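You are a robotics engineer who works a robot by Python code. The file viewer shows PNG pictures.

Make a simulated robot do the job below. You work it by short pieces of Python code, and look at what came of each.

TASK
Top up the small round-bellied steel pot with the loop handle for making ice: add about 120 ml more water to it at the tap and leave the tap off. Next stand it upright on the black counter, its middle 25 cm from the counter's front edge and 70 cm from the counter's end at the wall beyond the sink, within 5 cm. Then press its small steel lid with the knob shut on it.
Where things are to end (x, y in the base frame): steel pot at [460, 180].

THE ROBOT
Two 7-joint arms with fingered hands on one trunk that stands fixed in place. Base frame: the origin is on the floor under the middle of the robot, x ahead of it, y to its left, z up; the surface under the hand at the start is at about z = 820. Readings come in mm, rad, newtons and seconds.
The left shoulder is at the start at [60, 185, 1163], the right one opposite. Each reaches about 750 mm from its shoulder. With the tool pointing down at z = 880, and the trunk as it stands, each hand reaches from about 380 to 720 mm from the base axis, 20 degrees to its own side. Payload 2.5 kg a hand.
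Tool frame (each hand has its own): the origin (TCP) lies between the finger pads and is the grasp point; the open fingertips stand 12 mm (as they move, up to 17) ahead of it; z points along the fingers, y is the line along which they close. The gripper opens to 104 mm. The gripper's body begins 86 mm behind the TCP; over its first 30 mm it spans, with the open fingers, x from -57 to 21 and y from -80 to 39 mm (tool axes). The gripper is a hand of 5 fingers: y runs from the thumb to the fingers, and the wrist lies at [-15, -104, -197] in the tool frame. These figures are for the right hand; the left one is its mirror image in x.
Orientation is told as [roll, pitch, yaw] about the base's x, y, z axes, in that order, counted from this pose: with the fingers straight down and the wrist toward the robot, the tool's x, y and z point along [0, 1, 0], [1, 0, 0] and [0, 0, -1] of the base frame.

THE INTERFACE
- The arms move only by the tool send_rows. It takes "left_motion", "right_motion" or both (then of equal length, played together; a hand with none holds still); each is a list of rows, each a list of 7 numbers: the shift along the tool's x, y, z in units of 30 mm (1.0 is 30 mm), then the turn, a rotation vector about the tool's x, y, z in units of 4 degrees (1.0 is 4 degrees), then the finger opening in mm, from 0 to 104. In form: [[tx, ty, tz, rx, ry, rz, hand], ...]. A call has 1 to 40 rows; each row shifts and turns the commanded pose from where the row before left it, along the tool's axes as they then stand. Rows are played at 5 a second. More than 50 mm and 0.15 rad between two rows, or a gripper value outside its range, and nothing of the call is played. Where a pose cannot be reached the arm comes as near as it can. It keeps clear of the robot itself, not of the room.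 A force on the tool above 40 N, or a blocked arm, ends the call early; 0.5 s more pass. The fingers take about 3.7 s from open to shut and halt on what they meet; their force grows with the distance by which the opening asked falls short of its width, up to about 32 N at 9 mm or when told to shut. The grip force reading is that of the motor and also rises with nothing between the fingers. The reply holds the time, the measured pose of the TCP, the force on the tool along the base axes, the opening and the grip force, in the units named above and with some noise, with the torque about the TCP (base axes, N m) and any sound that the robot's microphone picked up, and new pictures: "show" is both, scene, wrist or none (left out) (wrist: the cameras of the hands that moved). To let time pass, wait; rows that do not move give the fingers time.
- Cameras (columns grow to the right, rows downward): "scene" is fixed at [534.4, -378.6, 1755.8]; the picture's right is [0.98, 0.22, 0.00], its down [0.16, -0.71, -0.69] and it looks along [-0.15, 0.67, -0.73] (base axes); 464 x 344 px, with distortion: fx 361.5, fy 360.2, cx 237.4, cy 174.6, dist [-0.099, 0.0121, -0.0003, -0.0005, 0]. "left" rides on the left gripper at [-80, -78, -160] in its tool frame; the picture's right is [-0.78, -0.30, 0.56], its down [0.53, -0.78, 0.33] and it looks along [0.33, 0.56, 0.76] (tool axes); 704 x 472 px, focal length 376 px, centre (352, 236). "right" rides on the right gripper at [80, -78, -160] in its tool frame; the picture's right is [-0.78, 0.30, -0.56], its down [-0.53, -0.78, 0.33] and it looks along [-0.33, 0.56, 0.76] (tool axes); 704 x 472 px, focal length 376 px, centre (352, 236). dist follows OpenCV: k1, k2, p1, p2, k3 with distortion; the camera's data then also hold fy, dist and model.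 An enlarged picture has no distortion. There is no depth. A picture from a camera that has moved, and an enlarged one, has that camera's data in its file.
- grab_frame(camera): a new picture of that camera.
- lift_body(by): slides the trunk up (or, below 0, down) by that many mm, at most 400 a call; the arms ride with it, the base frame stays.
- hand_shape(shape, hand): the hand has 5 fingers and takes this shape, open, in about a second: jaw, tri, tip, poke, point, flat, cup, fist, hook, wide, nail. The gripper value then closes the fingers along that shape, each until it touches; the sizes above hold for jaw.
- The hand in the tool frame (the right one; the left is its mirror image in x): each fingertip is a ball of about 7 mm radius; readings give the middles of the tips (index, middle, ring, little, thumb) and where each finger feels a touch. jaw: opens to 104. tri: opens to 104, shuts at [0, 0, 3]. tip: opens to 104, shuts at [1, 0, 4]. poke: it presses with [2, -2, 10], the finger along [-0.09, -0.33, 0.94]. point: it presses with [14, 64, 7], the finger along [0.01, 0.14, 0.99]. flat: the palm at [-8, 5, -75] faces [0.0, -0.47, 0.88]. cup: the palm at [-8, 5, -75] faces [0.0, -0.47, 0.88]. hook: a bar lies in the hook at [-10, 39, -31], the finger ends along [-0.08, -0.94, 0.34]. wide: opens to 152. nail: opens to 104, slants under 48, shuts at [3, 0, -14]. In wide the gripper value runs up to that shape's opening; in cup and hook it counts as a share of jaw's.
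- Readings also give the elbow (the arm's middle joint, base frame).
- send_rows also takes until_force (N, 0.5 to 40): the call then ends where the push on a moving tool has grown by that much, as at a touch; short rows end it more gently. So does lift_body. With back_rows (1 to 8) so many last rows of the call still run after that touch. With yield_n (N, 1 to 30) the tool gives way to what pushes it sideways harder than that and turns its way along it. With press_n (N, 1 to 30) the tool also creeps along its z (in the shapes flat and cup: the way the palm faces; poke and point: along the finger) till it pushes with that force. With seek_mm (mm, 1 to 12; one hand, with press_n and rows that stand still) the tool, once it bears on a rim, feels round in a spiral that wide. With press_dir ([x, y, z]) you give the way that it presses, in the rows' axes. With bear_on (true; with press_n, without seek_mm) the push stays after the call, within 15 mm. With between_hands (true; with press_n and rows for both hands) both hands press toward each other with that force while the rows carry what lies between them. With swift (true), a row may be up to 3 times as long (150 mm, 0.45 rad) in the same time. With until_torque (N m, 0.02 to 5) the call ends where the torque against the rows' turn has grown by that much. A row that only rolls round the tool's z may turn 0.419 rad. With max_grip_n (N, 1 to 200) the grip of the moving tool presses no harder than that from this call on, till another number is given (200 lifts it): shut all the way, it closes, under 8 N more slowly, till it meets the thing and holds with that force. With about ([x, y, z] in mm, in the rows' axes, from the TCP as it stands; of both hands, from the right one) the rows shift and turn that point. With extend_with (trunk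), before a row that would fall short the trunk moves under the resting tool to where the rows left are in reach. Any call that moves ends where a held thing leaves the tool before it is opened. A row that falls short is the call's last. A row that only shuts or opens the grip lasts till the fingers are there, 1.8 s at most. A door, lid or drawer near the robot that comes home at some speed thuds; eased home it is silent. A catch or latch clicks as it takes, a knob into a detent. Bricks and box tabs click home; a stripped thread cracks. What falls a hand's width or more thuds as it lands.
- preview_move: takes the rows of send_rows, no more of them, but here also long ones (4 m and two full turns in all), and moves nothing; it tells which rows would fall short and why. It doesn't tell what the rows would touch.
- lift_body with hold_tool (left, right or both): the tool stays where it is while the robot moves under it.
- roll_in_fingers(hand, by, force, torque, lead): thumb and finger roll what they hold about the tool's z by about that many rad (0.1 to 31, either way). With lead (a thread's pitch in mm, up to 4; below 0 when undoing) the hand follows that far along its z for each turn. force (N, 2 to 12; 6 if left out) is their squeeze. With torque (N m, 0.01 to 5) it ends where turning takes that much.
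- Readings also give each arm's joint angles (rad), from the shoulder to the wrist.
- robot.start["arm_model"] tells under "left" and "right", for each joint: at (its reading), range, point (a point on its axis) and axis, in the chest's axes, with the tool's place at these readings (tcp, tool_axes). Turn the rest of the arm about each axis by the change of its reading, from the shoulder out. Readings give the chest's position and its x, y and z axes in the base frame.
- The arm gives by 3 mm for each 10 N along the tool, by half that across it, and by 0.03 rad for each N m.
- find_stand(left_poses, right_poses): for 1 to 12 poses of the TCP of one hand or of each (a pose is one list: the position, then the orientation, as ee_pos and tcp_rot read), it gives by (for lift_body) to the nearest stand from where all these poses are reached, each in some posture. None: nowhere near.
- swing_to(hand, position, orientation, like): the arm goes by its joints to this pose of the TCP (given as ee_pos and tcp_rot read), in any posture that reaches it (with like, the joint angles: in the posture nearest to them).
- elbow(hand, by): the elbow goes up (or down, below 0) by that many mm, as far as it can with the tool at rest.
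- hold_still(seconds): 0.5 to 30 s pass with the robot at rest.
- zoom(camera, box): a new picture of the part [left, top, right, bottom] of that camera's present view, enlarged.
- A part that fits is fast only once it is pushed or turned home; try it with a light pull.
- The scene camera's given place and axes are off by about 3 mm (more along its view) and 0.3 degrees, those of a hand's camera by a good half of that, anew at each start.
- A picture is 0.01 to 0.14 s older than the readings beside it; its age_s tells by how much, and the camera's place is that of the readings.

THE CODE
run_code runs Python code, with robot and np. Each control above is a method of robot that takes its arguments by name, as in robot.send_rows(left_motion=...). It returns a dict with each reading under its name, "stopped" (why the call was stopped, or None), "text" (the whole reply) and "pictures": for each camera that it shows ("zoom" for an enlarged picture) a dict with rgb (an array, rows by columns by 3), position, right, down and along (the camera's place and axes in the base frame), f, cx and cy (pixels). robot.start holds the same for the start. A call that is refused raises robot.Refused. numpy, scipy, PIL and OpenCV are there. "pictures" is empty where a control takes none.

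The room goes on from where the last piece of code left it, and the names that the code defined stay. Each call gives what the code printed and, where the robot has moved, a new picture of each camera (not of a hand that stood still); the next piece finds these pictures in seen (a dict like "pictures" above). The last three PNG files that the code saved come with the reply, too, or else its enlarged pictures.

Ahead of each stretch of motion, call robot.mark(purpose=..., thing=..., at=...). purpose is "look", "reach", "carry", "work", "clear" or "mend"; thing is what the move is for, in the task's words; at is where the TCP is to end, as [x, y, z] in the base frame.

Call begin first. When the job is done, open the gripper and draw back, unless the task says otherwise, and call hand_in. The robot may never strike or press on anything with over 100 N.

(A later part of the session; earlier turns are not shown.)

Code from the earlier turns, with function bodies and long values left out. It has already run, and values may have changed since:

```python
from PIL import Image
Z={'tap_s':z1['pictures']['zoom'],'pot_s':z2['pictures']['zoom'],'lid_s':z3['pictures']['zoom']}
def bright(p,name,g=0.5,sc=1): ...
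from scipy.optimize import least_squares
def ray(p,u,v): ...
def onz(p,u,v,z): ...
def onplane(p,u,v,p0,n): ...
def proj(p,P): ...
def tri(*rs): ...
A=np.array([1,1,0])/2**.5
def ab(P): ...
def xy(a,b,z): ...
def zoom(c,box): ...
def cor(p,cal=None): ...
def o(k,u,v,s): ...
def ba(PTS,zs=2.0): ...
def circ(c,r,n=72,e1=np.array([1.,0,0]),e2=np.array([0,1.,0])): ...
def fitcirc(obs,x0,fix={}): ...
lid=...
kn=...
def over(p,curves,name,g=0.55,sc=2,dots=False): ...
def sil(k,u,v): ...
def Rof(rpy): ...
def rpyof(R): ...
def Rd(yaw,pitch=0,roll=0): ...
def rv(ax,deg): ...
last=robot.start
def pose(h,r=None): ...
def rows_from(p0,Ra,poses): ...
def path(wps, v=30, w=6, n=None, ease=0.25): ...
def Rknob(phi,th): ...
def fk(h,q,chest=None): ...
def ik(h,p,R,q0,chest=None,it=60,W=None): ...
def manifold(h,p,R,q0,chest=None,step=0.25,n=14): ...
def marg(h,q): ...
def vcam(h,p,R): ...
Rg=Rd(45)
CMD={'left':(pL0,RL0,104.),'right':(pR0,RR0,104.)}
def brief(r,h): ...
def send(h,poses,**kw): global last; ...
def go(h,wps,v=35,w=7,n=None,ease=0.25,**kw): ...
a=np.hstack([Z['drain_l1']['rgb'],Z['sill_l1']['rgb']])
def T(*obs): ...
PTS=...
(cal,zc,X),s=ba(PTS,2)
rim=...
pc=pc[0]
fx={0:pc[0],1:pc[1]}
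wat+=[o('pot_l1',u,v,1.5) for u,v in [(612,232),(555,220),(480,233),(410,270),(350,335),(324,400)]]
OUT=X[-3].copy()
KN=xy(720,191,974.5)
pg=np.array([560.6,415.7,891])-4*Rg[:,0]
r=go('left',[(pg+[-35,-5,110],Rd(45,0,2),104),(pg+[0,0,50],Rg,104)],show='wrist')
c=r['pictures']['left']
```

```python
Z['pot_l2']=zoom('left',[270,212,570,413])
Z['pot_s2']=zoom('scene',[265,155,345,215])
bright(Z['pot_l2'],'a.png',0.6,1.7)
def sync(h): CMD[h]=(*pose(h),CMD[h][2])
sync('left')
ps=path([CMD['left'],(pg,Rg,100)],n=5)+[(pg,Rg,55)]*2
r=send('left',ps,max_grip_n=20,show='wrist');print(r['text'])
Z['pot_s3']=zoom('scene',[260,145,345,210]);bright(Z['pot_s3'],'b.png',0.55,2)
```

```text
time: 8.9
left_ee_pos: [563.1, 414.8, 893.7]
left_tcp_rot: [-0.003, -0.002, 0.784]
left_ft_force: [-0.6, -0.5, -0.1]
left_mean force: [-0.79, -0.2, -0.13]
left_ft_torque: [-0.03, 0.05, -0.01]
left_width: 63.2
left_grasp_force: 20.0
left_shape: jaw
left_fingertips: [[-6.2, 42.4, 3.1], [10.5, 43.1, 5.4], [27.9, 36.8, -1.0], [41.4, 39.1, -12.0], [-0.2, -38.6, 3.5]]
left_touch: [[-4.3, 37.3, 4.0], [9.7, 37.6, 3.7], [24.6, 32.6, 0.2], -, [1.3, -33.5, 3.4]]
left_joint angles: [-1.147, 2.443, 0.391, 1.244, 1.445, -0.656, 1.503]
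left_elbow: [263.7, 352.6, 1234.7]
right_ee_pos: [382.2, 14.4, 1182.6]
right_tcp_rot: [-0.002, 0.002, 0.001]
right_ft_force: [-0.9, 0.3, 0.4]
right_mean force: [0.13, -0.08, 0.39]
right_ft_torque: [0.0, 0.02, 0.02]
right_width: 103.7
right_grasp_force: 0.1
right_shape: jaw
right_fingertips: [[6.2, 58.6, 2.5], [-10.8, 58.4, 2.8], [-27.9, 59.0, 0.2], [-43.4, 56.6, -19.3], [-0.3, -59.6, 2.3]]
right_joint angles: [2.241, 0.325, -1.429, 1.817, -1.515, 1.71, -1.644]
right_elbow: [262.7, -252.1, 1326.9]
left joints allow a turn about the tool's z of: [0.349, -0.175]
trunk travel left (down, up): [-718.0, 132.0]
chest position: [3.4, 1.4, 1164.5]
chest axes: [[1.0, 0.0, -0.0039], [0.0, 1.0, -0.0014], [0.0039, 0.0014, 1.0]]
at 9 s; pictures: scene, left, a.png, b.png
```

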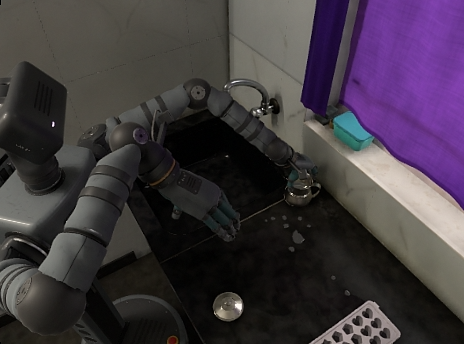

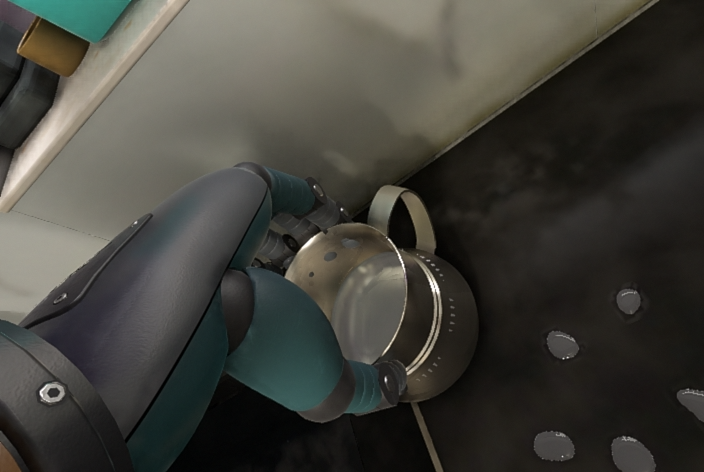

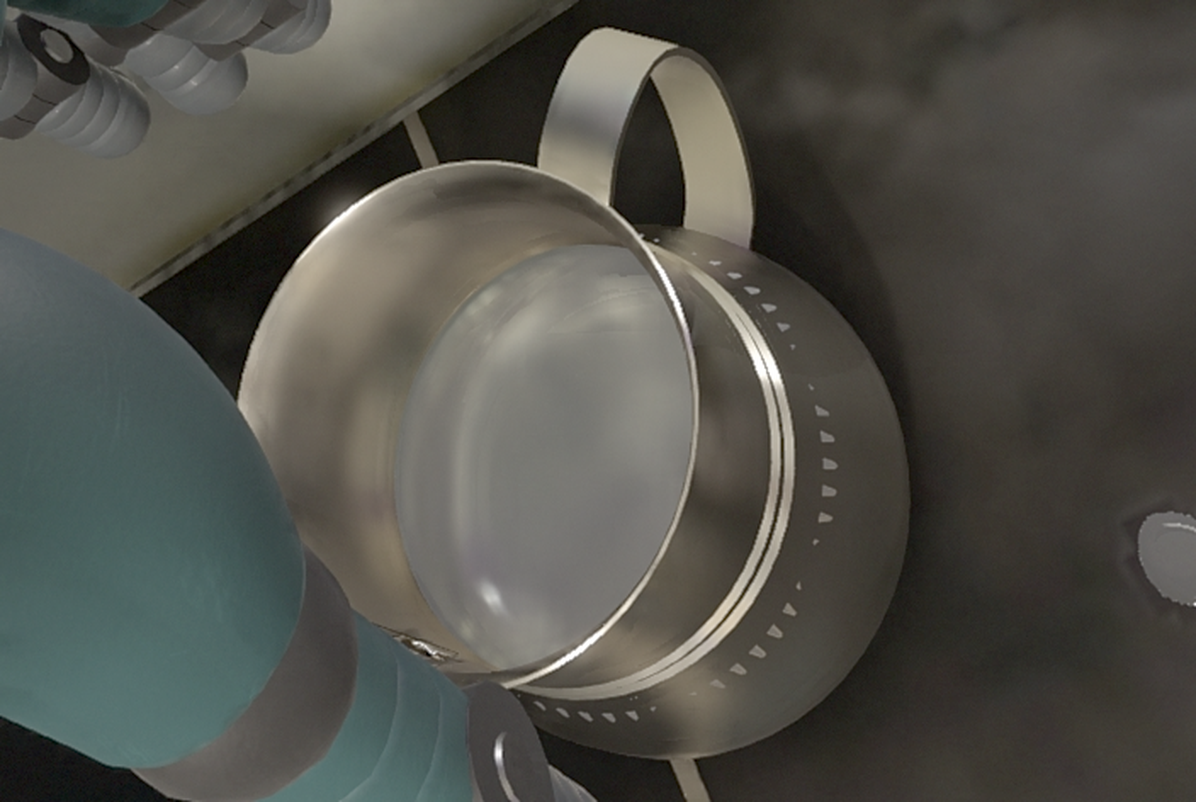

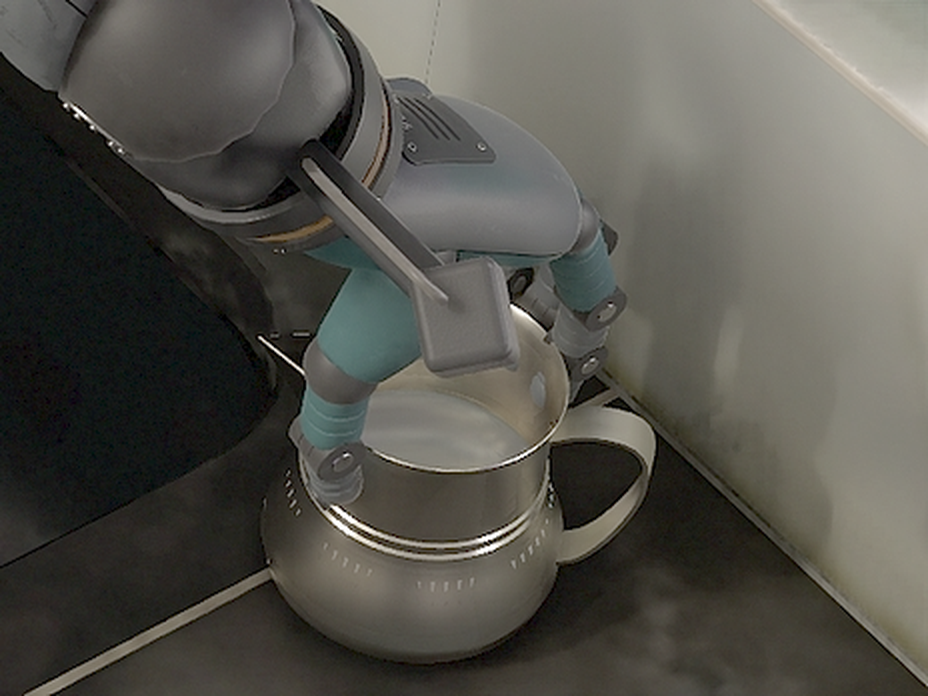

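```python
grasp1=last
off=np.array([3.4,2.3,0])
Rs=Rd(50)
ps_=np.array([OUT[0],OUT[1],681.])-Rs@off
robot.mark(purpose="carry",thing="steel pot",at=[float(x) for x in ps_])
sync('left');p0=CMD['left'][0]
wp=[(p0+[-3,0,28],Rg,55),(xy(628,25,925),Rd(47),55),(xy(597,145,840),Rs,55),(np.r_[ps_[:2],718],Rs,55)]
ps=path([CMD['left']]+wp,v=28,ease=0.25)
pv=robot.preview_move(left_motion=rows_from(*CMD['left'][:2],ps));print(len(ps),pv['text'][:200])
if 'every row' in pv['text']:
    r=send('left',ps,show='wrist');brief(r,'left');print(r['left_touch'])
    r=robot.hold_still(seconds=1.5);last=r;W0=r['left_mean force'];print('weight',W0);brief(r,'left')
    Z['full_l3']=dict(robot.grab_frame(camera='left')['pictures']['left'],cam='left')
    Z['pot_s4']=zoom('scene',[185,145,275,212]);bright(Z['pot_s4'],'b.png',0.55,2)
```

```text
22 every row is in reach
left fingertips at the last pose, as now bent (base frame): [[326.0, 571.0, 713.0], [313.0, 583.0, 713.0], [296.0, 589.0, 717.0], [287.0, 600.0, 728.0], [270.0, 514.0, 713.0]]
t 14.1 stop None pos [296.6 543.2 715.7] ab [593.83 174.37 715.7 ] rpy [ 0.11  0.   49.9 ] F [0.9, -0.3, -3.4] T [-0.06, -0.04, -0.01] w 62.0 g 19.5 q [-0.007, 1.496, -0.96, 1.517, 0.229, -0.51, 2.019] elb [71.6, 453.7, 1124.9]
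[[-5.6, 36.8, 3.7], [9.4, 37.4, 3.6], [23.7, 32.4, 0.4], None, [0.6, -32.4, 2.1]]
weight [-0.05, 0.11, -3.35]
t 15.6 stop None pos [296.7 543.2 715.7] ab [593.9 174.3 715.7] rpy [ 0.11  0.06 49.73] F [0.4, -0.1, -2.8] T [-0.06, 0.02, 0.0] w 60.8 g 20.1 q [-0.007, 1.496, -0.96, 1.517, 0.229, -0.51, 2.019] elb [71.6, 453.7, 1124.9]
at 16 s; pictures: scene, left, b.png
```

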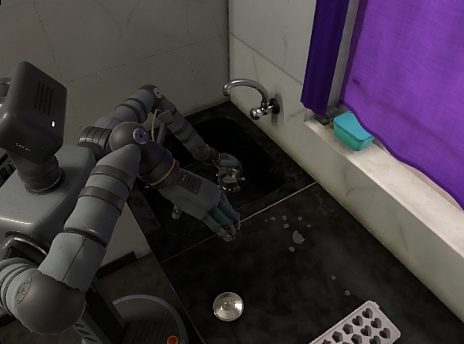

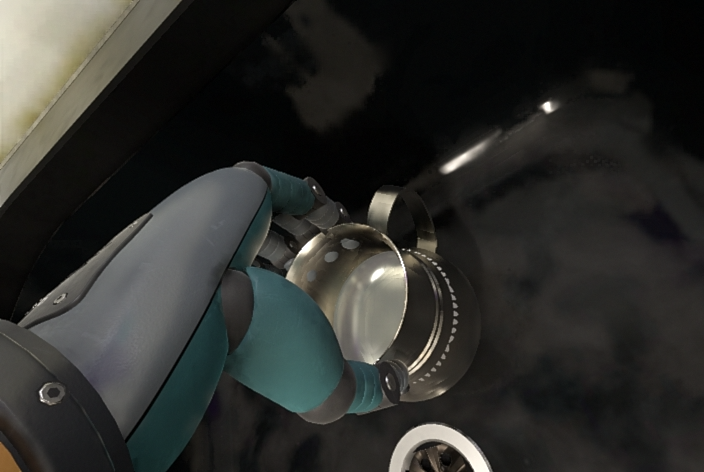

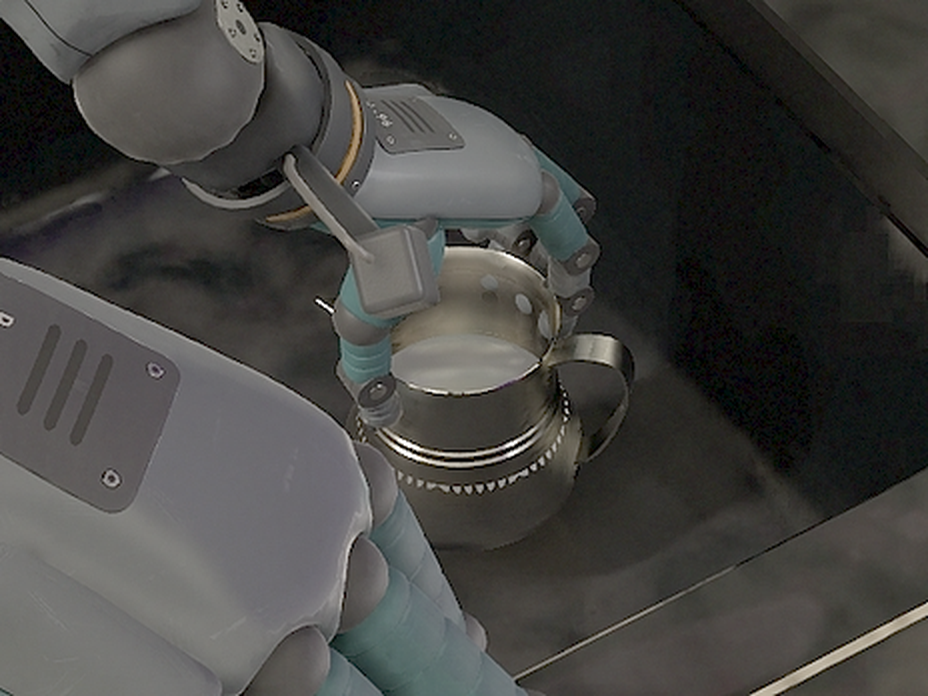

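```python
c=cor(Z['full_l3'])
dr=[o('drain_l1',u,v,1) for u,v in [(332,116),(231,210),(373,355),(473,262)]]+[o('full_l3',u,v,1) for u,v in [(436,424),(389,470),(489,470),(403,437),(470,441)]]+[o('sink_l',u,v,1.5) for u,v in [(456,525),(406,574),(471,648),(521,598)]]
f=fitcirc(dr,[207,505,606,40]);print(f,ab(f[0][:3]))
sync('left')
tz=f[0][2]+73-12
r=go('left',[(np.r_[ps_[:2],tz],Rs,55)],v=4,ease=0.1,until_force=2.8,show='wrist');print(r['text'][:700])
```

```text
(array([207.57, 505.09, 613.62,  36.07]), np.float64(0.9299616776508708)) [503.92 210.38 613.62]
t 18.3 stop stopped in row 11 (left hand): the force on the tool changed by as much as was asked; the commanded pose now lies on the row's line, as far along as the tool got pos [293.  543.3 685.7] ab [591.35 176.99 685.7 ] rpy [-0.11 -0.23 50.42] F [0.6, -0.2, -2.5] T [-0.03, 0.01, 0.02] w 60.7 g 19.9 q [-0.017, 1.381, -0.948, 1.405, 0.148, -0.494, 2.042] elb [70.3, 446.1, 1095.4]
time: 18.3
left_ee_pos: [293.0, 543.3, 685.7]
left_tcp_rot: [-0.002, -0.004, 0.88]
left_ft_force: [0.6, -0.2, -2.5]
left_ft_torque: [-0.03, 0.01, 0.02]
left_width: 60.7
left_grasp_force: 19.9
left_shape: jaw
left_fingertips: [[-6.2, 40.8, 4.2], [10.5, 43.1, 5.4], [26.5, 37.0, 1.6], [41.4, 39.1, -12.0], [-0.5, -37.4, 3.9]]
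left_touch: [[-5.3, 37.2, 3.9], [10.7, 38.0, 4.6], [23.9, 33.3, 0.6], -, [0.6, -32.7, 2.3]]
left_joint angles: [-0.017, 1.381, -0.948, 1.405, 0.148, -0.494, 2.042]
left_elbow: [70.3, 446.1, 1095.4]
right_ee_pos: [382.3, 15.0, 1182.2]
right_tcp_rot: [-0.002, 0.002, 0.001]
right_ft_force: [-0.5, -0.5, 1.2]
right_ft_torque: [-0.01, 0.01, -0.04]
right_width: 103.7
right_grasp_f
at 18 s; pictures: scene, left
```

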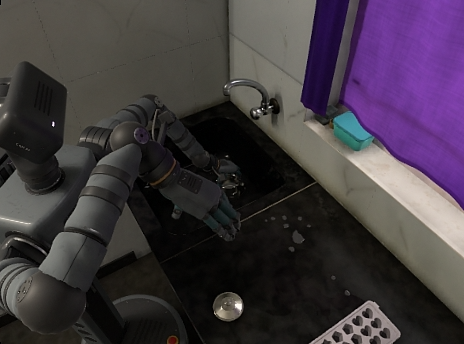

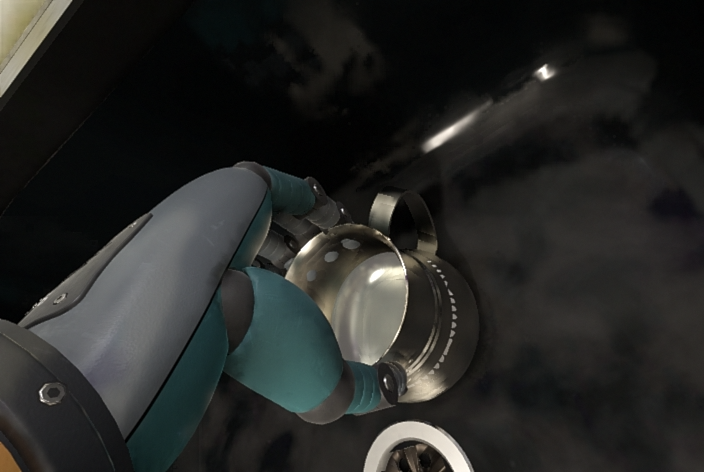

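```python
def handpts(g=104):
    hw=g/2+7
    P=[(-6,hw,3,8),(11,hw,4,8),(28,hw,0,8),(43,hw-2,-19,8),(0,-hw,2,10),(0,-hw-3,-30,12),(0,-55,-65,22),(0,-50,-95,25)]
    P+=[(x,hw+5,-35,10) for x in(-10,10,28,45)]+[(x,28,-82,13) for x in(-10,10,28,45)]+[(x,y,z,18) for x in(-5,17,40) for y,z in((0,-100),(-30,-120))]
    P+=[(15,-65,-148,38),(15,-104,-197,42),(-80,-78,-165,22),(-45,-80,-170,10)]
    return np.array(P,float)
def Rk(th,phi=20): return Rknob(phi,th)
def pk(th,phi=20): return xy(719,191,974.5)-Rk(th,phi)@np.array([2.5,1.5,4])
qn=np.array([0.12,1.52,-1.25,0.81,1.43,1.40,0.09])
for th in (-60,-45,-30,-15,0,15,30,45):
    H=handpts(48);Wp=pk(th)+H[:,:3]@Rk(th).T;cl=np.linalg.norm(Wp[:,:2]-OUT[:2],axis=1)-H[:,3]
    q,e=ik('left',pk(th),Rk(th),qn);print(th,'stream clear',round(cl.min()),H[cl.argmin()],q,round(e,4),ab(fk('left',q)[2][3]))
TH0=-45
pre_k=(pk(TH0)-60*Rk(TH0)[:,2]+xy(0,12,0),Rk(TH0),104)
qa=np.array(last['left_joint angles'])
for up in [(xy(585,185,770),Rd(50)),(xy(585,200,800),Rd(50,-15)),(xy(590,205,820),Rd(48,-25))]:
    q1=qa.copy()
    for p_,R_,g in path([(*pose('left'),104),(*up,104)]):q1,e=ik('left',p_,R_,q1)
    q2,e=ik('left',pre_k[0],pre_k[1],np.r_[q1[:4],qn[4:]]);print('from',q1,'to',q2,e)
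    for s_ in np.linspace(0,1,9):
        P,Q,pts,_=fk('left',q1+(q2-q1)*s_);H=handpts();Wp=P+H[:,:3]@Q.T;a_=ab(Wp)
        print('  ',ab(P),'amax %.0f bmax %.0f zmin %.0f knob %.0f outlet %.0f'%((a_[:,0]+H[:,3]).max(),(a_[:,1]+H[:,3]).max(),(a_[:,2]-H[:,3]).min(),(np.linalg.norm(Wp-KN,axis=1)-H[:,3]-24).min(),(np.linalg.norm(Wp-OUT,axis=1)-H[:,3]-13).min()))
```

```text
-60 stream clear 18 [  -5.    0. -100.   18.] [ 0.1   1.7  -1.27  1.14  1.48  1.23 -0.39] 0.0 [ 367.08  276.26 1179.24]
-45 stream clear 22 [  -5.    0. -100.   18.] [ 0.09  1.57 -1.26  1.02  1.56  1.37 -0.23] 0.0 [ 369.29  273.72 1145.85]
-30 stream clear 26 [  -5.    0. -100.   18.] [ 0.11  1.45 -1.23  0.91  1.64  1.47 -0.06] 0.0 [ 369.31  267.54 1113.1 ]
-15 stream clear 28 [  -5.    0. -100.   18.] [ 0.14  1.33 -1.2   0.82  1.73  1.54  0.1 ] 0.0 [ 368.35  257.71 1083.96]
0 stream clear 27 [  0. -50. -95.  25.] [ 0.17  1.24 -1.15  0.77  1.81  1.58  0.25] 0.0 [ 367.06  246.17 1060.58]
15 stream clear 16 [  0. -50. -95.  25.] [ 0.19  1.16 -1.09  0.77  1.91  1.6   0.37] 0.0 [ 366.24  235.24 1044.19]
30 stream clear -2 [  15.  -65. -148.   38.] [ 0.21  1.11 -1.03  0.81  2.    1.61  0.47] 0.0001 [ 366.04  226.92 1034.34]
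45 stream clear -21 [  15.  -65. -148.   38.] [ 0.22  1.08 -0.95  0.89  2.11  1.61  0.55] 0.0 [ 366.12  221.83 1029.21]
from [-0.06  1.71 -0.97  1.69  0.25 -0.49  2.14] to [-0.18  1.74 -1.31  1.28  1.77  1.66 -0.3 ] 5.387304001119477e-06
   [585. 185. 770.] amax 660 bmax 245 zmin 758 knob 126 outlet 126
   [547.58 179.13 751.01] amax 631 bmax 252 zmin 729 knob 157 outlet 131
   [525.45 166.34 748.91] amax 616 bmax 272 zmin 723 knob 165 outlet 138
   [522.2  151.98 760.1 ] amax 616 bmax 293 zmin 739 knob 162 outlet 146
   [537.4  141.86 782.51] amax 628 bmax 313 zmin 764 knob 139 outlet 154
   [567.   141.19 815.89] amax 648 bmax 333 zmin 783 knob 102 outlet 158
   [603.72 153.63 861.11] amax 664 bmax 353 zmin 815 knob 53 outlet 135
   [637.7  180.09 918.74] amax 678 bmax 372 zmin 865 knob 26 outlet 86
   [658.   217.88 987.26] amax 676 bmax 391 zmin 897 knob 49 outlet 42
from [-0.2   1.8  -1.02  1.86 -0.28 -0.81  2.71] to [-0.22  1.75 -1.29  1.28  1.78  1.66 -0.3 ] 8.449460890014316e-05
   [585. 200. 800.] amax 651 bmax 259 zmin 773 knob 115 outlet 162
   [531.94 230.   756.13] amax 609 bmax 278 zmin 741 knob 173 outlet 162
   [485.42 231.91 737.08] amax 575 bmax 280 zmin 708 knob 204 outlet 163
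   [462.06 212.6  737.22] amax 556 bmax 299 zmin 703 knob 207 outlet 165
   [469.41 184.74 752.6 ] amax 565 bmax 318 zmin 725 knob 201 outlet 169
   [505.98 162.16 783.03] amax 597 bmax 337 zmin 765 knob 159 outlet 173
   [561.93 156.76 831.34] amax 635 bmax 355 zmin 793 knob 99 outlet 162
   [619.93 175.65 900.17] amax 665 bmax 373 zmin 849 knob 37 outlet 99
   [658.   217.89 987.26] amax 676 bmax 391 zmin 897 knob 49 outlet 42
from [-0.27  1.8  -1.04  1.89 -0.46 -1.04  2.84] to [-0.26  1.75 -1.26  1.28  1.79  1.67 -0.3 ] 1.1255658610379038e-07
   [590. 205. 820.] amax 653 bmax 262 zmin 783 knob 95 outlet 171
   [538.75 255.53 763.46] amax 611 bmax 299 zmin 748 knob 173 outlet 182
   [483.07 270.79 734.49] amax 571 bmax 307 zmin 706 knob 220 outlet 180
   [447.72 253.62 727.15] amax 542 bmax 305 zmin 691 knob 224 outlet 180
   [447.04 218.43 737.06] amax 543 bmax 323 zmin 704 knob 219 outlet 180
   [482.96 183.6  764.53] amax 576 bmax 340 zmin 748 knob 186 outlet 182
   [545.39 166.13 813.91] amax 623 bmax 357 zmin 781 knob 120 outlet 173
   [613.18 177.3  889.19] amax 660 bmax 374 zmin 840 knob 43 outlet 108
   [658.   217.88 987.26] amax 676 bmax 391 zmin 897 knob 49 outlet 42
at 18 s; pictures: none, as the robot has not moved
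```

```python
def ikpos(h,p,q0):
    q=np.array(q0,float)
    for _ in range(50):
        P,Q,pts,axs=fk(h,q);e=p-P
        if np.linalg.norm(e)<0.05:break
        J=np.cross(axs,P-pts).T[:,:4];q[:4]+=J.T@np.linalg.solve(J@J.T+10*np.eye(3),e)
    return q
pS,RS=pose('left')
up=(pS+[0,0,55],Rs,104)
q1=qa.copy()
for p_,R_,g in path([(pS,RS,104),up]):q1,e=ik('left',p_,R_,q1)
pre_k=(pk(TH0)-65*Rk(TH0)[:,2]+xy(0,12,-8),Rk(TH0),104)
q2,e=ik('left',pre_k[0],pre_k[1],np.r_[q1[:4],qn[4:]]);print(q1,q2)
def bez(P,s):
    P=[np.array(x,float) for x in P]
    while len(P)>1:P=[a+(b-a)*s for a,b in zip(P[:-1],P[1:])]
    return P[0]
ctrl=[up[0],up[0]+xy(-5,0,100),pre_k[0]+xy(-75,25,-50),pre_k[0]]
flip=[]
for s_ in np.linspace(0,1,21)[1:]:
    q=q1+(q2-q1)*s_
    q=ikpos('left',bez(ctrl,s_),q);P,Q,pts,_=fk('left',q);flip.append((P,Q,104))
    H=handpts();Wp=P+H[:,:3]@Q.T;a_=ab(Wp)
    print(ab(P),q,'knob %.0f outlet %.0f'%((np.linalg.norm(Wp-KN,axis=1)-H[:,3]-24).min(),(np.linalg.norm(Wp-OUT,axis=1)-H[:,3]-13).min()),ab(pts[3]))
ps=path([(pS,RS,104),up]+flip,v=30,w=7,ease=0.15);print(len(ps))
pv=robot.preview_move(left_motion=rows_from(pS,RS,ps+[(pk(TH0),Rk(TH0),104),(pk(0),Rk(0),104)]));print(pv['text'])
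```

```text
[-0.02  1.58 -0.96  1.58  0.27 -0.51  2.03] [-0.24  1.73 -1.28  1.28  1.78  1.68 -0.31]
[590.59 177.47 755.62] [-0.02  1.65 -0.96  1.59  0.35 -0.4   1.91] knob 131 outlet 126 [ 372.13  271.51 1167.33]
[589.83 178.85 770.36] [-0.02  1.71 -0.97  1.6   0.42 -0.29  1.79] knob 119 outlet 110 [ 371.76  270.78 1184.36]
[589.19 180.98 784.91] [-0.03  1.77 -0.99  1.6   0.5  -0.18  1.68] knob 107 outlet 96 [ 370.88  269.3  1200.01]
[588.68 183.77 799.24] [-0.04  1.82 -1.    1.59  0.57 -0.07  1.56] knob 94 outlet 85 [ 369.7   267.11 1214.42]
[588.38 187.08 813.32] [-0.06  1.87 -1.02  1.58  0.65  0.04  1.44] knob 83 outlet 78 [ 368.42  264.27 1227.6 ]
[588.36 190.81 827.14] [-0.07  1.92 -1.04  1.58  0.72  0.15  1.33] knob 72 outlet 74 [ 367.19  260.86 1239.54]
[588.67 194.82 840.67] [-0.09  1.97 -1.07  1.57  0.8   0.26  1.21] knob 64 outlet 74 [ 366.14  256.98 1250.22]
[589.4  199.01 853.9 ] [-0.11  2.01 -1.1   1.56  0.87  0.37  1.09] knob 57 outlet 77 [ 365.36  252.76 1259.56]
[590.6  203.24 866.79] [-0.14  2.04 -1.13  1.54  0.95  0.48  0.97] knob 53 outlet 79 [ 364.94  248.4  1267.47]
[592.33 207.41 879.33] [-0.16  2.07 -1.17  1.53  1.03  0.59  0.86] knob 42 outlet 79 [ 364.9   244.13 1273.83]
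[594.66 211.39 891.5 ] [-0.18  2.09 -1.2   1.52  1.1   0.7   0.74] knob 32 outlet 80 [ 365.28  240.24 1278.53]
[597.66 215.07 903.27] [-0.21  2.11 -1.24  1.52  1.18  0.81  0.62] knob 26 outlet 84 [ 366.04  237.04 1281.39]
[601.38 218.32 914.62] [-0.23  2.11 -1.27  1.51  1.25  0.92  0.51] knob 25 outlet 78 [ 367.15  234.9  1282.25]
[605.9  221.02 925.53] [-0.25  2.11 -1.31  1.49  1.33  1.02  0.39] knob 28 outlet 73 [ 368.51  234.19 1280.87]
[611.28 223.06 935.97] [-0.27  2.1  -1.34  1.48  1.4   1.13  0.27] knob 30 outlet 66 [ 370.02  235.27 1276.93]
[617.58 224.31 945.93] [-0.28  2.07 -1.36  1.46  1.48  1.24  0.16] knob 29 outlet 60 [ 371.49  238.47 1269.94]
[624.87 224.66 955.38] [-0.28  2.02 -1.38  1.44  1.55  1.35  0.04] knob 32 outlet 57 [ 372.71  244.01 1259.13]
[633.21 223.98 964.3 ] [-0.27  1.96 -1.38  1.41  1.63  1.46 -0.08] knob 38 outlet 56 [ 373.4   251.85 1243.24]
[642.66 222.17 972.68] [-0.26  1.86 -1.35  1.36  1.7   1.57 -0.19] knob 43 outlet 50 [ 373.19  261.42 1220.13]
[653.31 219.09 980.47] [-0.24  1.73 -1.28  1.28  1.78  1.68 -0.31] knob 48 outlet 44 [ 371.2   271.31 1185.13]
24
every row is in reach
left fingertips at the last pose, as now bent (base frame): [[376.0, 636.0, 1013.0], [369.0, 652.0, 1015.0], [360.0, 665.0, 1009.0], [342.0, 673.0, 1011.0], [373.0, 641.0, 934.0]]
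at 18 s; pictures: scene
```

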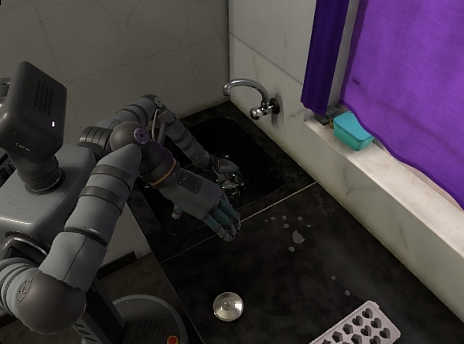

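```python
robot.mark(purpose="clear",thing="steel pot",at=[float(x) for x in up[0]])
sync('left')
pS1=pS+[0,0,-0.8]
ps=[(pS1,RS,55),(pS1,RS,96)]+path([(pS1,RS,96),up],n=4)
r=send('left',ps,show='wrist');brief(r,'left')
Z['pot_l5']=zoom('left',[270,212,570,413]);bright(Z['pot_l5'],'a.png',0.6,1.7)
```

```text
t 21.0 stop None pos [293.4 540.7 739.3] ab [589.8  174.87 739.3 ] rpy [ 0.17  0.11 50.02] F [-0.2, 0.5, 0.2] T [-0.05, 0.02, -0.03] w 98.1 g 0.1 q [-0.035, 1.587, -0.949, 1.606, 0.251, -0.52, 2.054] elb [71.7, 455.1, 1150.1]
at 21 s; pictures: scene, left, a.png
```

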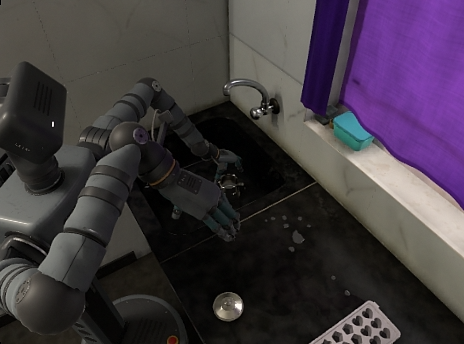

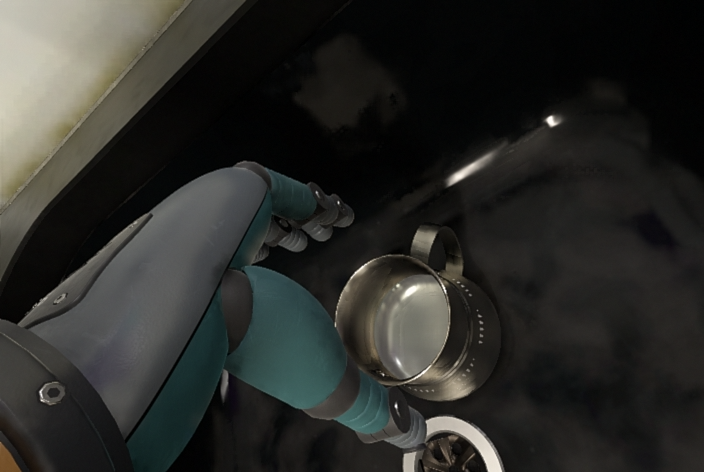

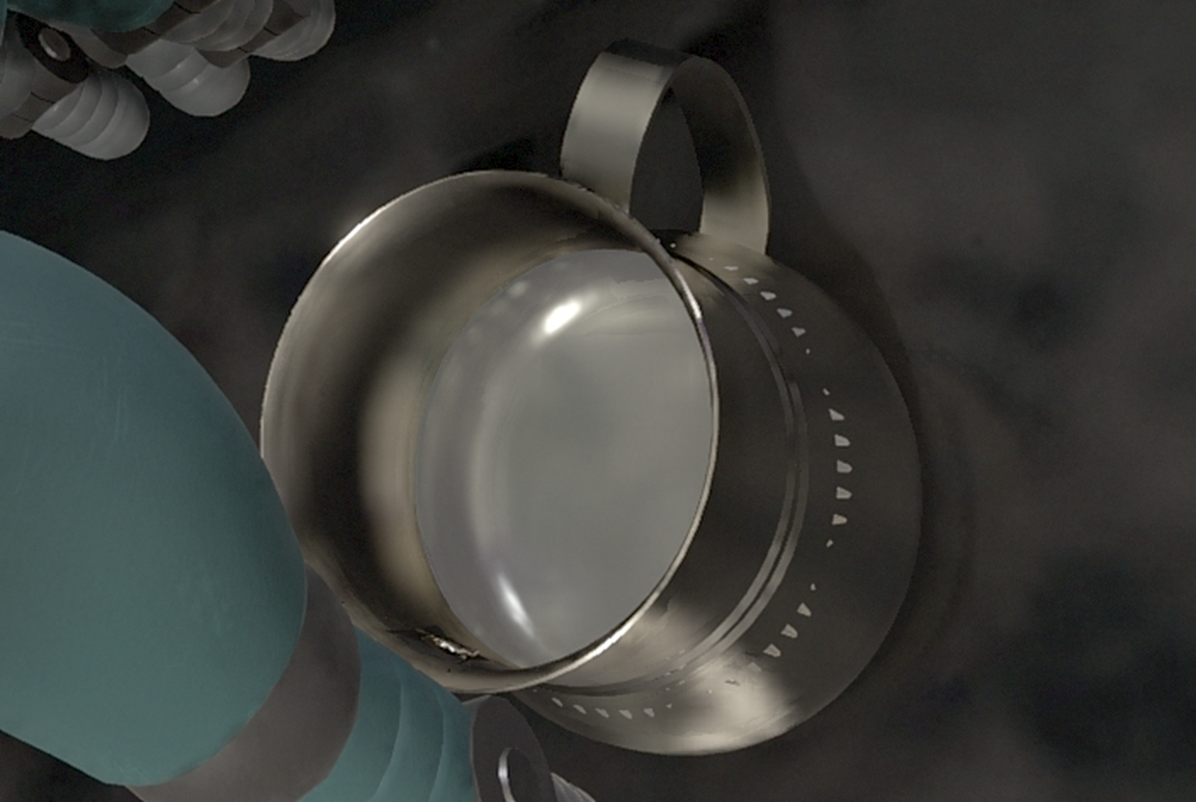

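```python
rim5=[o('pot_l5',u,v,1.7) for u,v in [(495,169),(380,211),(300,300),(261,420),(719,420),(697,300),(640,228),(690,545),(615,641),(500,692)]]
pc5=fitcirc(rim5,[293,548,700,38.7],{3:38.7});print(pc5);pc5=pc5[0]
wat5=[o('pot_l5',u,v,1.7) for u,v in [(640,252),(590,250),(520,275),(460,340),(425,420),(417,500),(435,580),(490,652)]]
print(fitcirc(wat5,[293,548,650,38.7],{0:pc5[0],1:pc5[1]}))
sync('left');q1=np.array(last['left_joint angles'])
def flippath(qa,qb,ctrl,g0,g1):
    out=[]
    for s_ in np.linspace(0,1,21)[1:]:
        q=ikpos('left',bez(ctrl,s_),qa+(qb-qa)*s_);P,Q,pts,_=fk('left',q);out.append((P,Q,g0+(g1-g0)*s_))
    return out
p0=CMD['left'][0]
flip=flippath(q1,q2,[p0,p0+xy(-15,0,100),pre_k[0]+xy(-90,25,-45),pre_k[0]],98,80);flip[-1]=(pre_k[0],pre_k[1],80)
ps=path([(p0,CMD['left'][1],98)]+flip,v=30,w=7,ease=0.18)
pv=robot.preview_move(left_motion=rows_from(*CMD['left'][:2],ps+[(pk(TH0),Rk(TH0),80),(pk(0),Rk(0),80)]));print(len(ps),pv['text'][:200])
if 'every row' in pv['text']:
    robot.mark(purpose="reach",thing="tap",at=[float(x) for x in pk(TH0)])
    r=send('left',ps,show='wrist');brief(r,'left');print(ab(pre_k[0]),np.degrees(rpyof(pre_k[1])))
    Z['knob_l6']=zoom('left',[270,180,570,381]);bright(Z['knob_l6'],'a.png',0.7,1.7)
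    Z['pot_s6']=zoom('scene',[200,168,264,216]);bright(Z['pot_s6'],'b.png',0.55,2.5)
```

```text
(array([290.75, 547.48, 700.84,  38.7 ]), np.float64(0.20385098494361162))
(array([290.75, 547.48, 651.26,  38.88]), np.float64(0.4230374293752878))
23 every row is in reach
left fingertips at the last pose, as now bent (base frame): [[374.0, 638.0, 1031.0], [368.0, 654.0, 1033.0], [357.0, 668.0, 1034.0], [335.0, 674.0, 1030.0], [370.0, 643.0, 914.0]
t 25.9 stop None pos [305.7 619.8 981.4] ab [654.43 222.1  981.4 ] rpy [ 69.73 -45.32 -44.98] F [0.1, -0.1, -0.7] T [-0.02, 0.02, 0.0] w 83.4 g 0.0 q [2.119, 2.253, -2.34, 1.285, 0.433, 0.923, 0.077] elb [-68.9, 403.3, 1067.6]
[653.31 219.09 980.47] [ 70. -45. -45.]
at 26 s; pictures: scene, left, a.png, b.png
```

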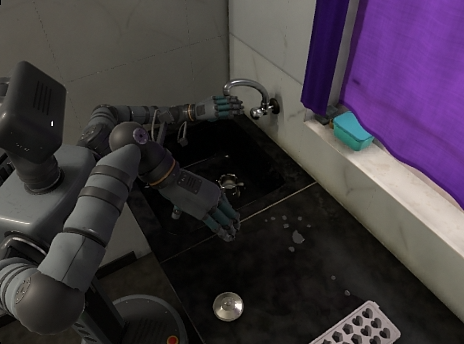

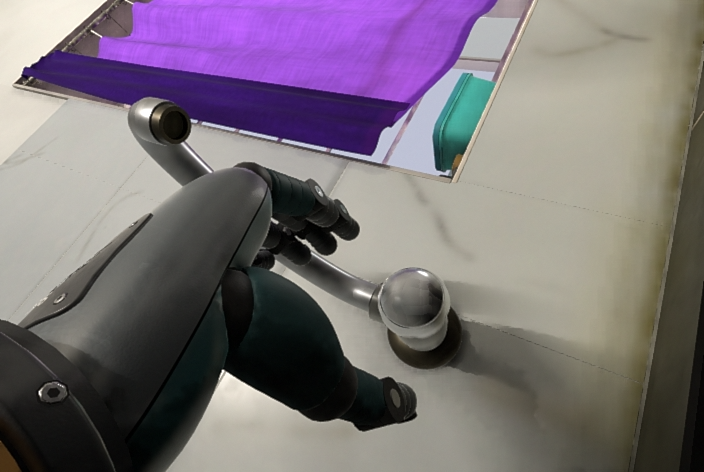

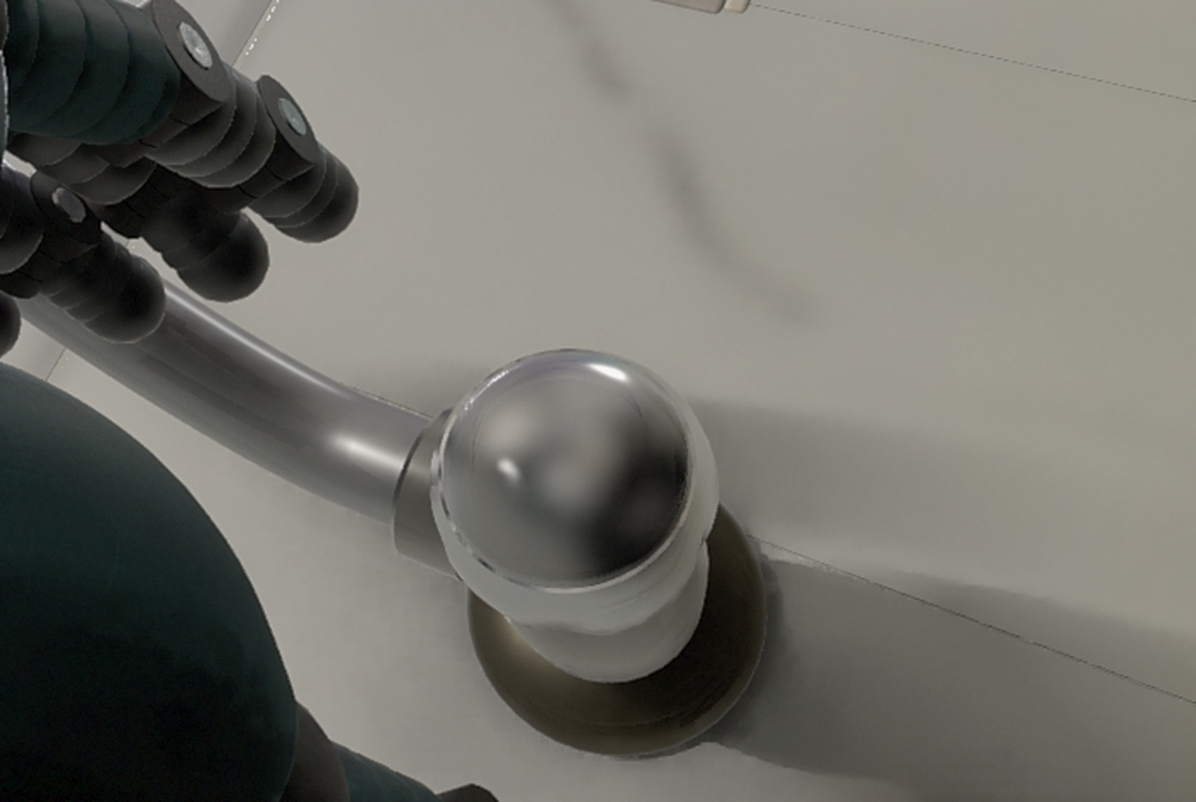

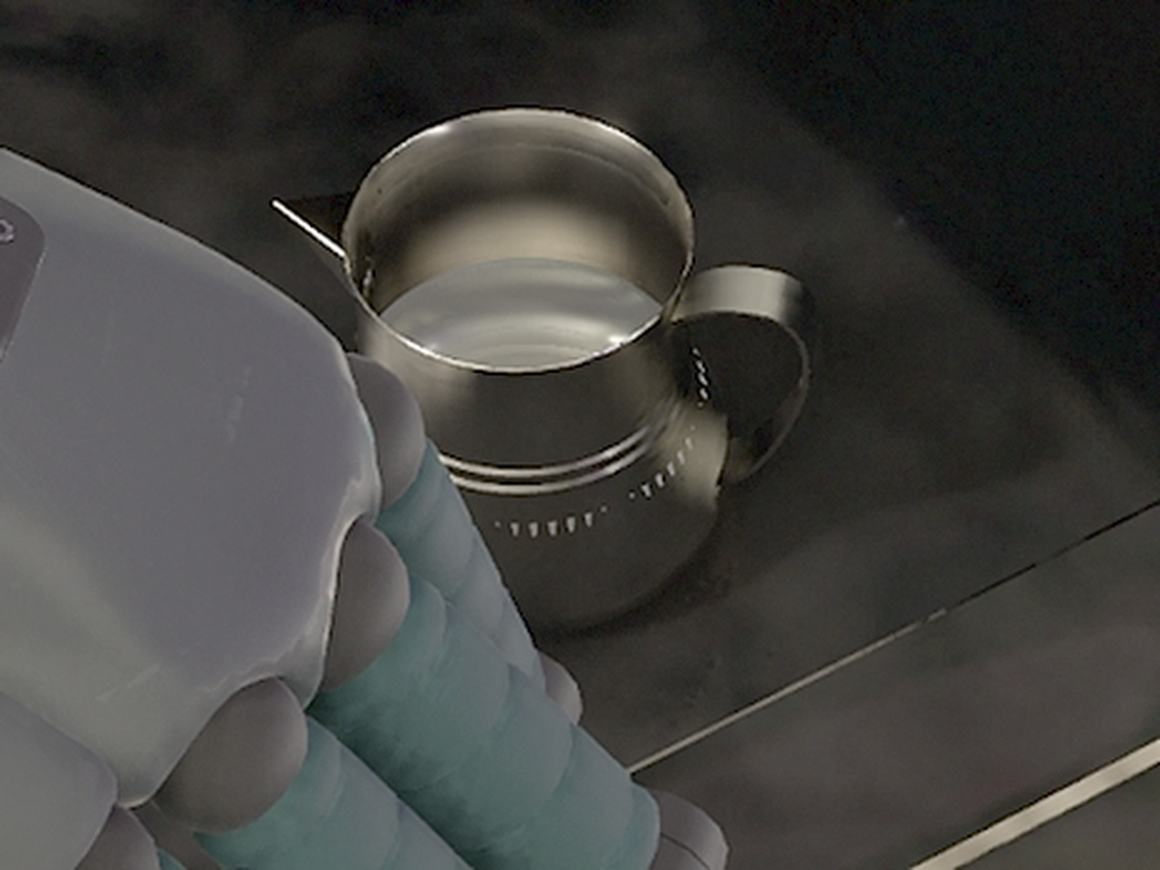

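```python
Z['full_l6']=dict(seen['left'],cam='left')
X_,e=T(o('tap_l',773,403,1.7),o('knob_s',219,431,2),o('knob_l6',565,470,1.7));print('face',ab(X_),e)
X_,e=T(o('tap_l',763,373,1.7),o('knob_s',278,412,2),o('knob_l6',574,490,1.7));print('centre',ab(X_),e)
c=cor(Z['knob_l6'])
print(ab(onplane(c,*o('',565,470,1.7)[1:],708.5*A,A)),ab(onplane(c,*o('',617,612,1.7)[1:],797*A,A)))
X_,e=T(o('tap_l',620,633,1.7),o('tap_s',186,350,2),o('full_l6',174,125,1));print('outlet',X_,ab(X_),e,'pot',pc5);OUT=X_
rim6=[o('pot_s6',u,v,2.5) for u,v in [(520,108),(430,127),(370,172),(343,240),(365,303),(430,355),(515,373),(610,353),(675,299),(694,240),(668,172),(610,126)]]
pc6=fitcirc(rim6,[293,548,700.5,38.7],{2:700.5});print(pc6);pc6=pc6[0]
# inner radius by depth under the rim
DEP=np.array([0,3,8,15,22,30,36.3,40.2,45,51,56]);RIN=np.array([38,36.8,35.9,35.3,35.0,35.0,35.3,36.3,37.6,39.4,41])
def rin(d):return np.interp(d,DEP,RIN)
wat6=[o('pot_s6',u,v,2.5) for u,v in [(385,308),(430,277),(480,261),(520,257),(570,262),(620,280),(660,306)]]
p6=cor(Z['pot_s6'])
def depth_of(obs,pcx):
    return least_squares(lambda d:[np.linalg.norm(onz(cor(Z[k]),u,v,pcx[2]-d[0])[:2]-pcx[:2])-rin(d[0]) for k,u,v in obs],[40.]).x[0]
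D0=depth_of(wat6,pc6);print('D0',D0,depth_of(wat5,pc5),depth_of(wat,pc))
def vol(d):
    x=np.linspace(d,D0,200);return float(np.mean(np.pi*rin(x)**2)*(D0-d)/1000)
print([(d,round(vol(d))) for d in range(50,10,-2)])
over(Z['pot_s6'],[circ([pc6[0],pc6[1],pc6[2]-d],rin(d)) for d in (D0,35,21)],'a.png',0.55,2.5,True)
pv=robot.preview_move(left_motion=rows_from(*pose('left'),[(pk(th),Rk(th),80) for th in (-45,-52,-30,-15,0,15,30)]));print(pv['text'])
```

```text
face [707.94 191.46 974.32] [0.84, 0.44, 0.84]
centre [720.03 190.21 974.41] [0.31, 0.19, 0.38]
[708.5  190.63 973.95] [797.   189.42 974.55]
outlet [ 293.08  545.59 1105.57] [ 593.03  178.56 1105.57] [1.33, 0.37, 1.5] pot [290.75 547.48 700.84  38.7 ]
(array([290.65, 546.1 , 700.5 ,  38.62]), np.float64(0.3651359892013369))
D0 49.25650762180035 49.91824962134744 50.6553646653977
[(50, -4), (48, 6), (46, 15), (44, 24), (42, 33), (40, 41), (38, 49), (36, 57), (34, 65), (32, 73), (30, 80), (28, 88), (26, 96), (24, 103), (22, 111), (20, 119), (18, 127), (16, 134), (14, 142), (12, 150)]
every row is in reach
left fingertips at the last pose, as now bent (base frame): [[360.0, 653.0, 1019.0], [354.0, 667.0, 1010.0], [344.0, 679.0, 1003.0], [326.0, 685.0, 993.0], [390.0, 624.0, 932.0]]
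at 26 s; pictures: scene, a.png
```

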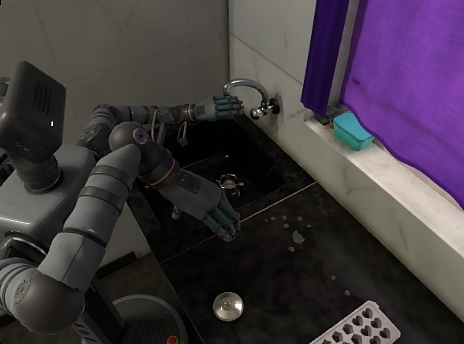

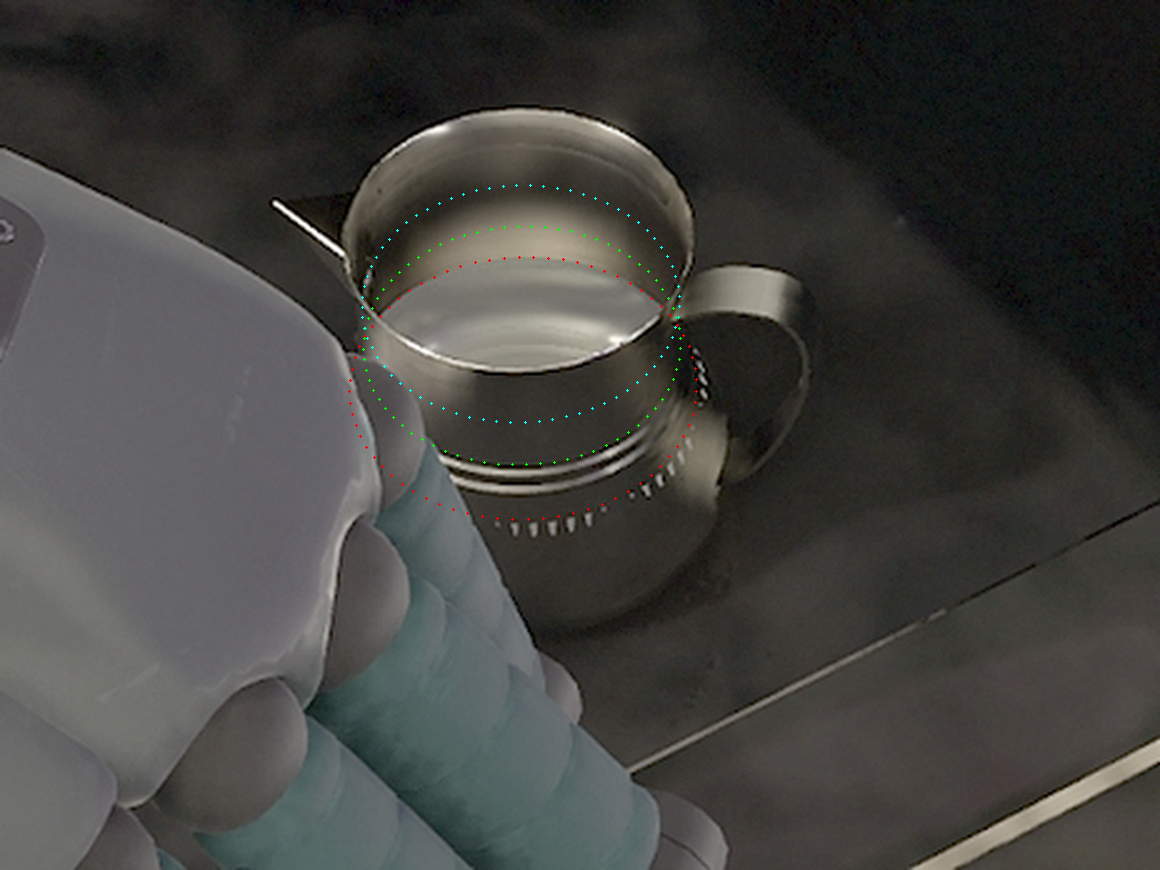

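```python
KN=xy(720.5,190.4,974.2)
def pk(th,phi=20): return KN-Rk(th,phi)@np.array([2.5,1.0,4])
robot.mark(purpose="reach",thing="tap",at=[float(x) for x in pk(TH0)])
sync('left')
ps=path([CMD['left'],(pk(TH0)-25*Rk(TH0)[:,2],Rk(TH0),76),(pk(TH0),Rk(TH0),66)],n=6)
r=send('left',ps);brief(r,'left');print('err',pose('left')[0]-pk(TH0))
sync('left')
r=send('left',[(pk(TH0),Rk(TH0),60),(pk(TH0),Rk(TH0),28),(pk(TH0),Rk(TH0),28)],max_grip_n=26,show='wrist');print(r['text'][:640])
Z['k_s7']=zoom('scene',[195,75,295,150]);bright(Z['k_s7'],'a.png',0.55,2)
Z['k_l7']=zoom('left',[230,170,530,420]);bright(Z['k_l7'],'b.png',0.6,1.5)
```

```text
t 27.7 stop None pos [371.8 642.2 972.4] ab [717.01 191.2  972.4 ] rpy [ 70.02 -44.86 -44.81] F [0.4, 0.2, 0.1] T [-0.01, -0.01, -0.08] w 65.9 g 0.1 q [2.525, 2.138, -2.543, 1.038, 0.253, 0.887, 0.178] elb [-6.3, 417.8, 1041.1]
err [ 0.23  1.35 -0.4 ]
time: 30.0
left_ee_pos: [369.3, 641.0, 974.4]
left_tcp_rot: [1.226, -0.786, -0.789]
left_ft_force: [1.6, 2.3, 0.2]
left_mean force: [0.44, 1.12, -0.14]
left_ft_torque: [0.02, 0.01, 0.01]
left_width: 33.5
left_grasp_force: 20.1
left_shape: jaw
left_fingertips: [[-6.7, 26.3, 5.0], [11.4, 26.0, 4.6], [27.3, 18.5, 0.0], [43.5, 20.8, -12.2], [0.5, -28.1, 3.4]]
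left_touch: [[-3.2, 21.6, 3.0], [10.4, 21.2, 3.7], -, -, [0.2, -22.3, 2.3]]
left_joint angles: [2.513, 2.149, -2.531, 1.059, 0.255, 0.878, 0.169]
left_elbow: [-10.7, 417.6, 1045.5]
right_ee_pos: [383.1, 14.6, 1182.6]
right_tcp_rot: [-0.002, 0.002, 0.001]
right_ft_force: [0.0, 0.4,
at 30 s; pictures: scene, left, a.png, b.png
```

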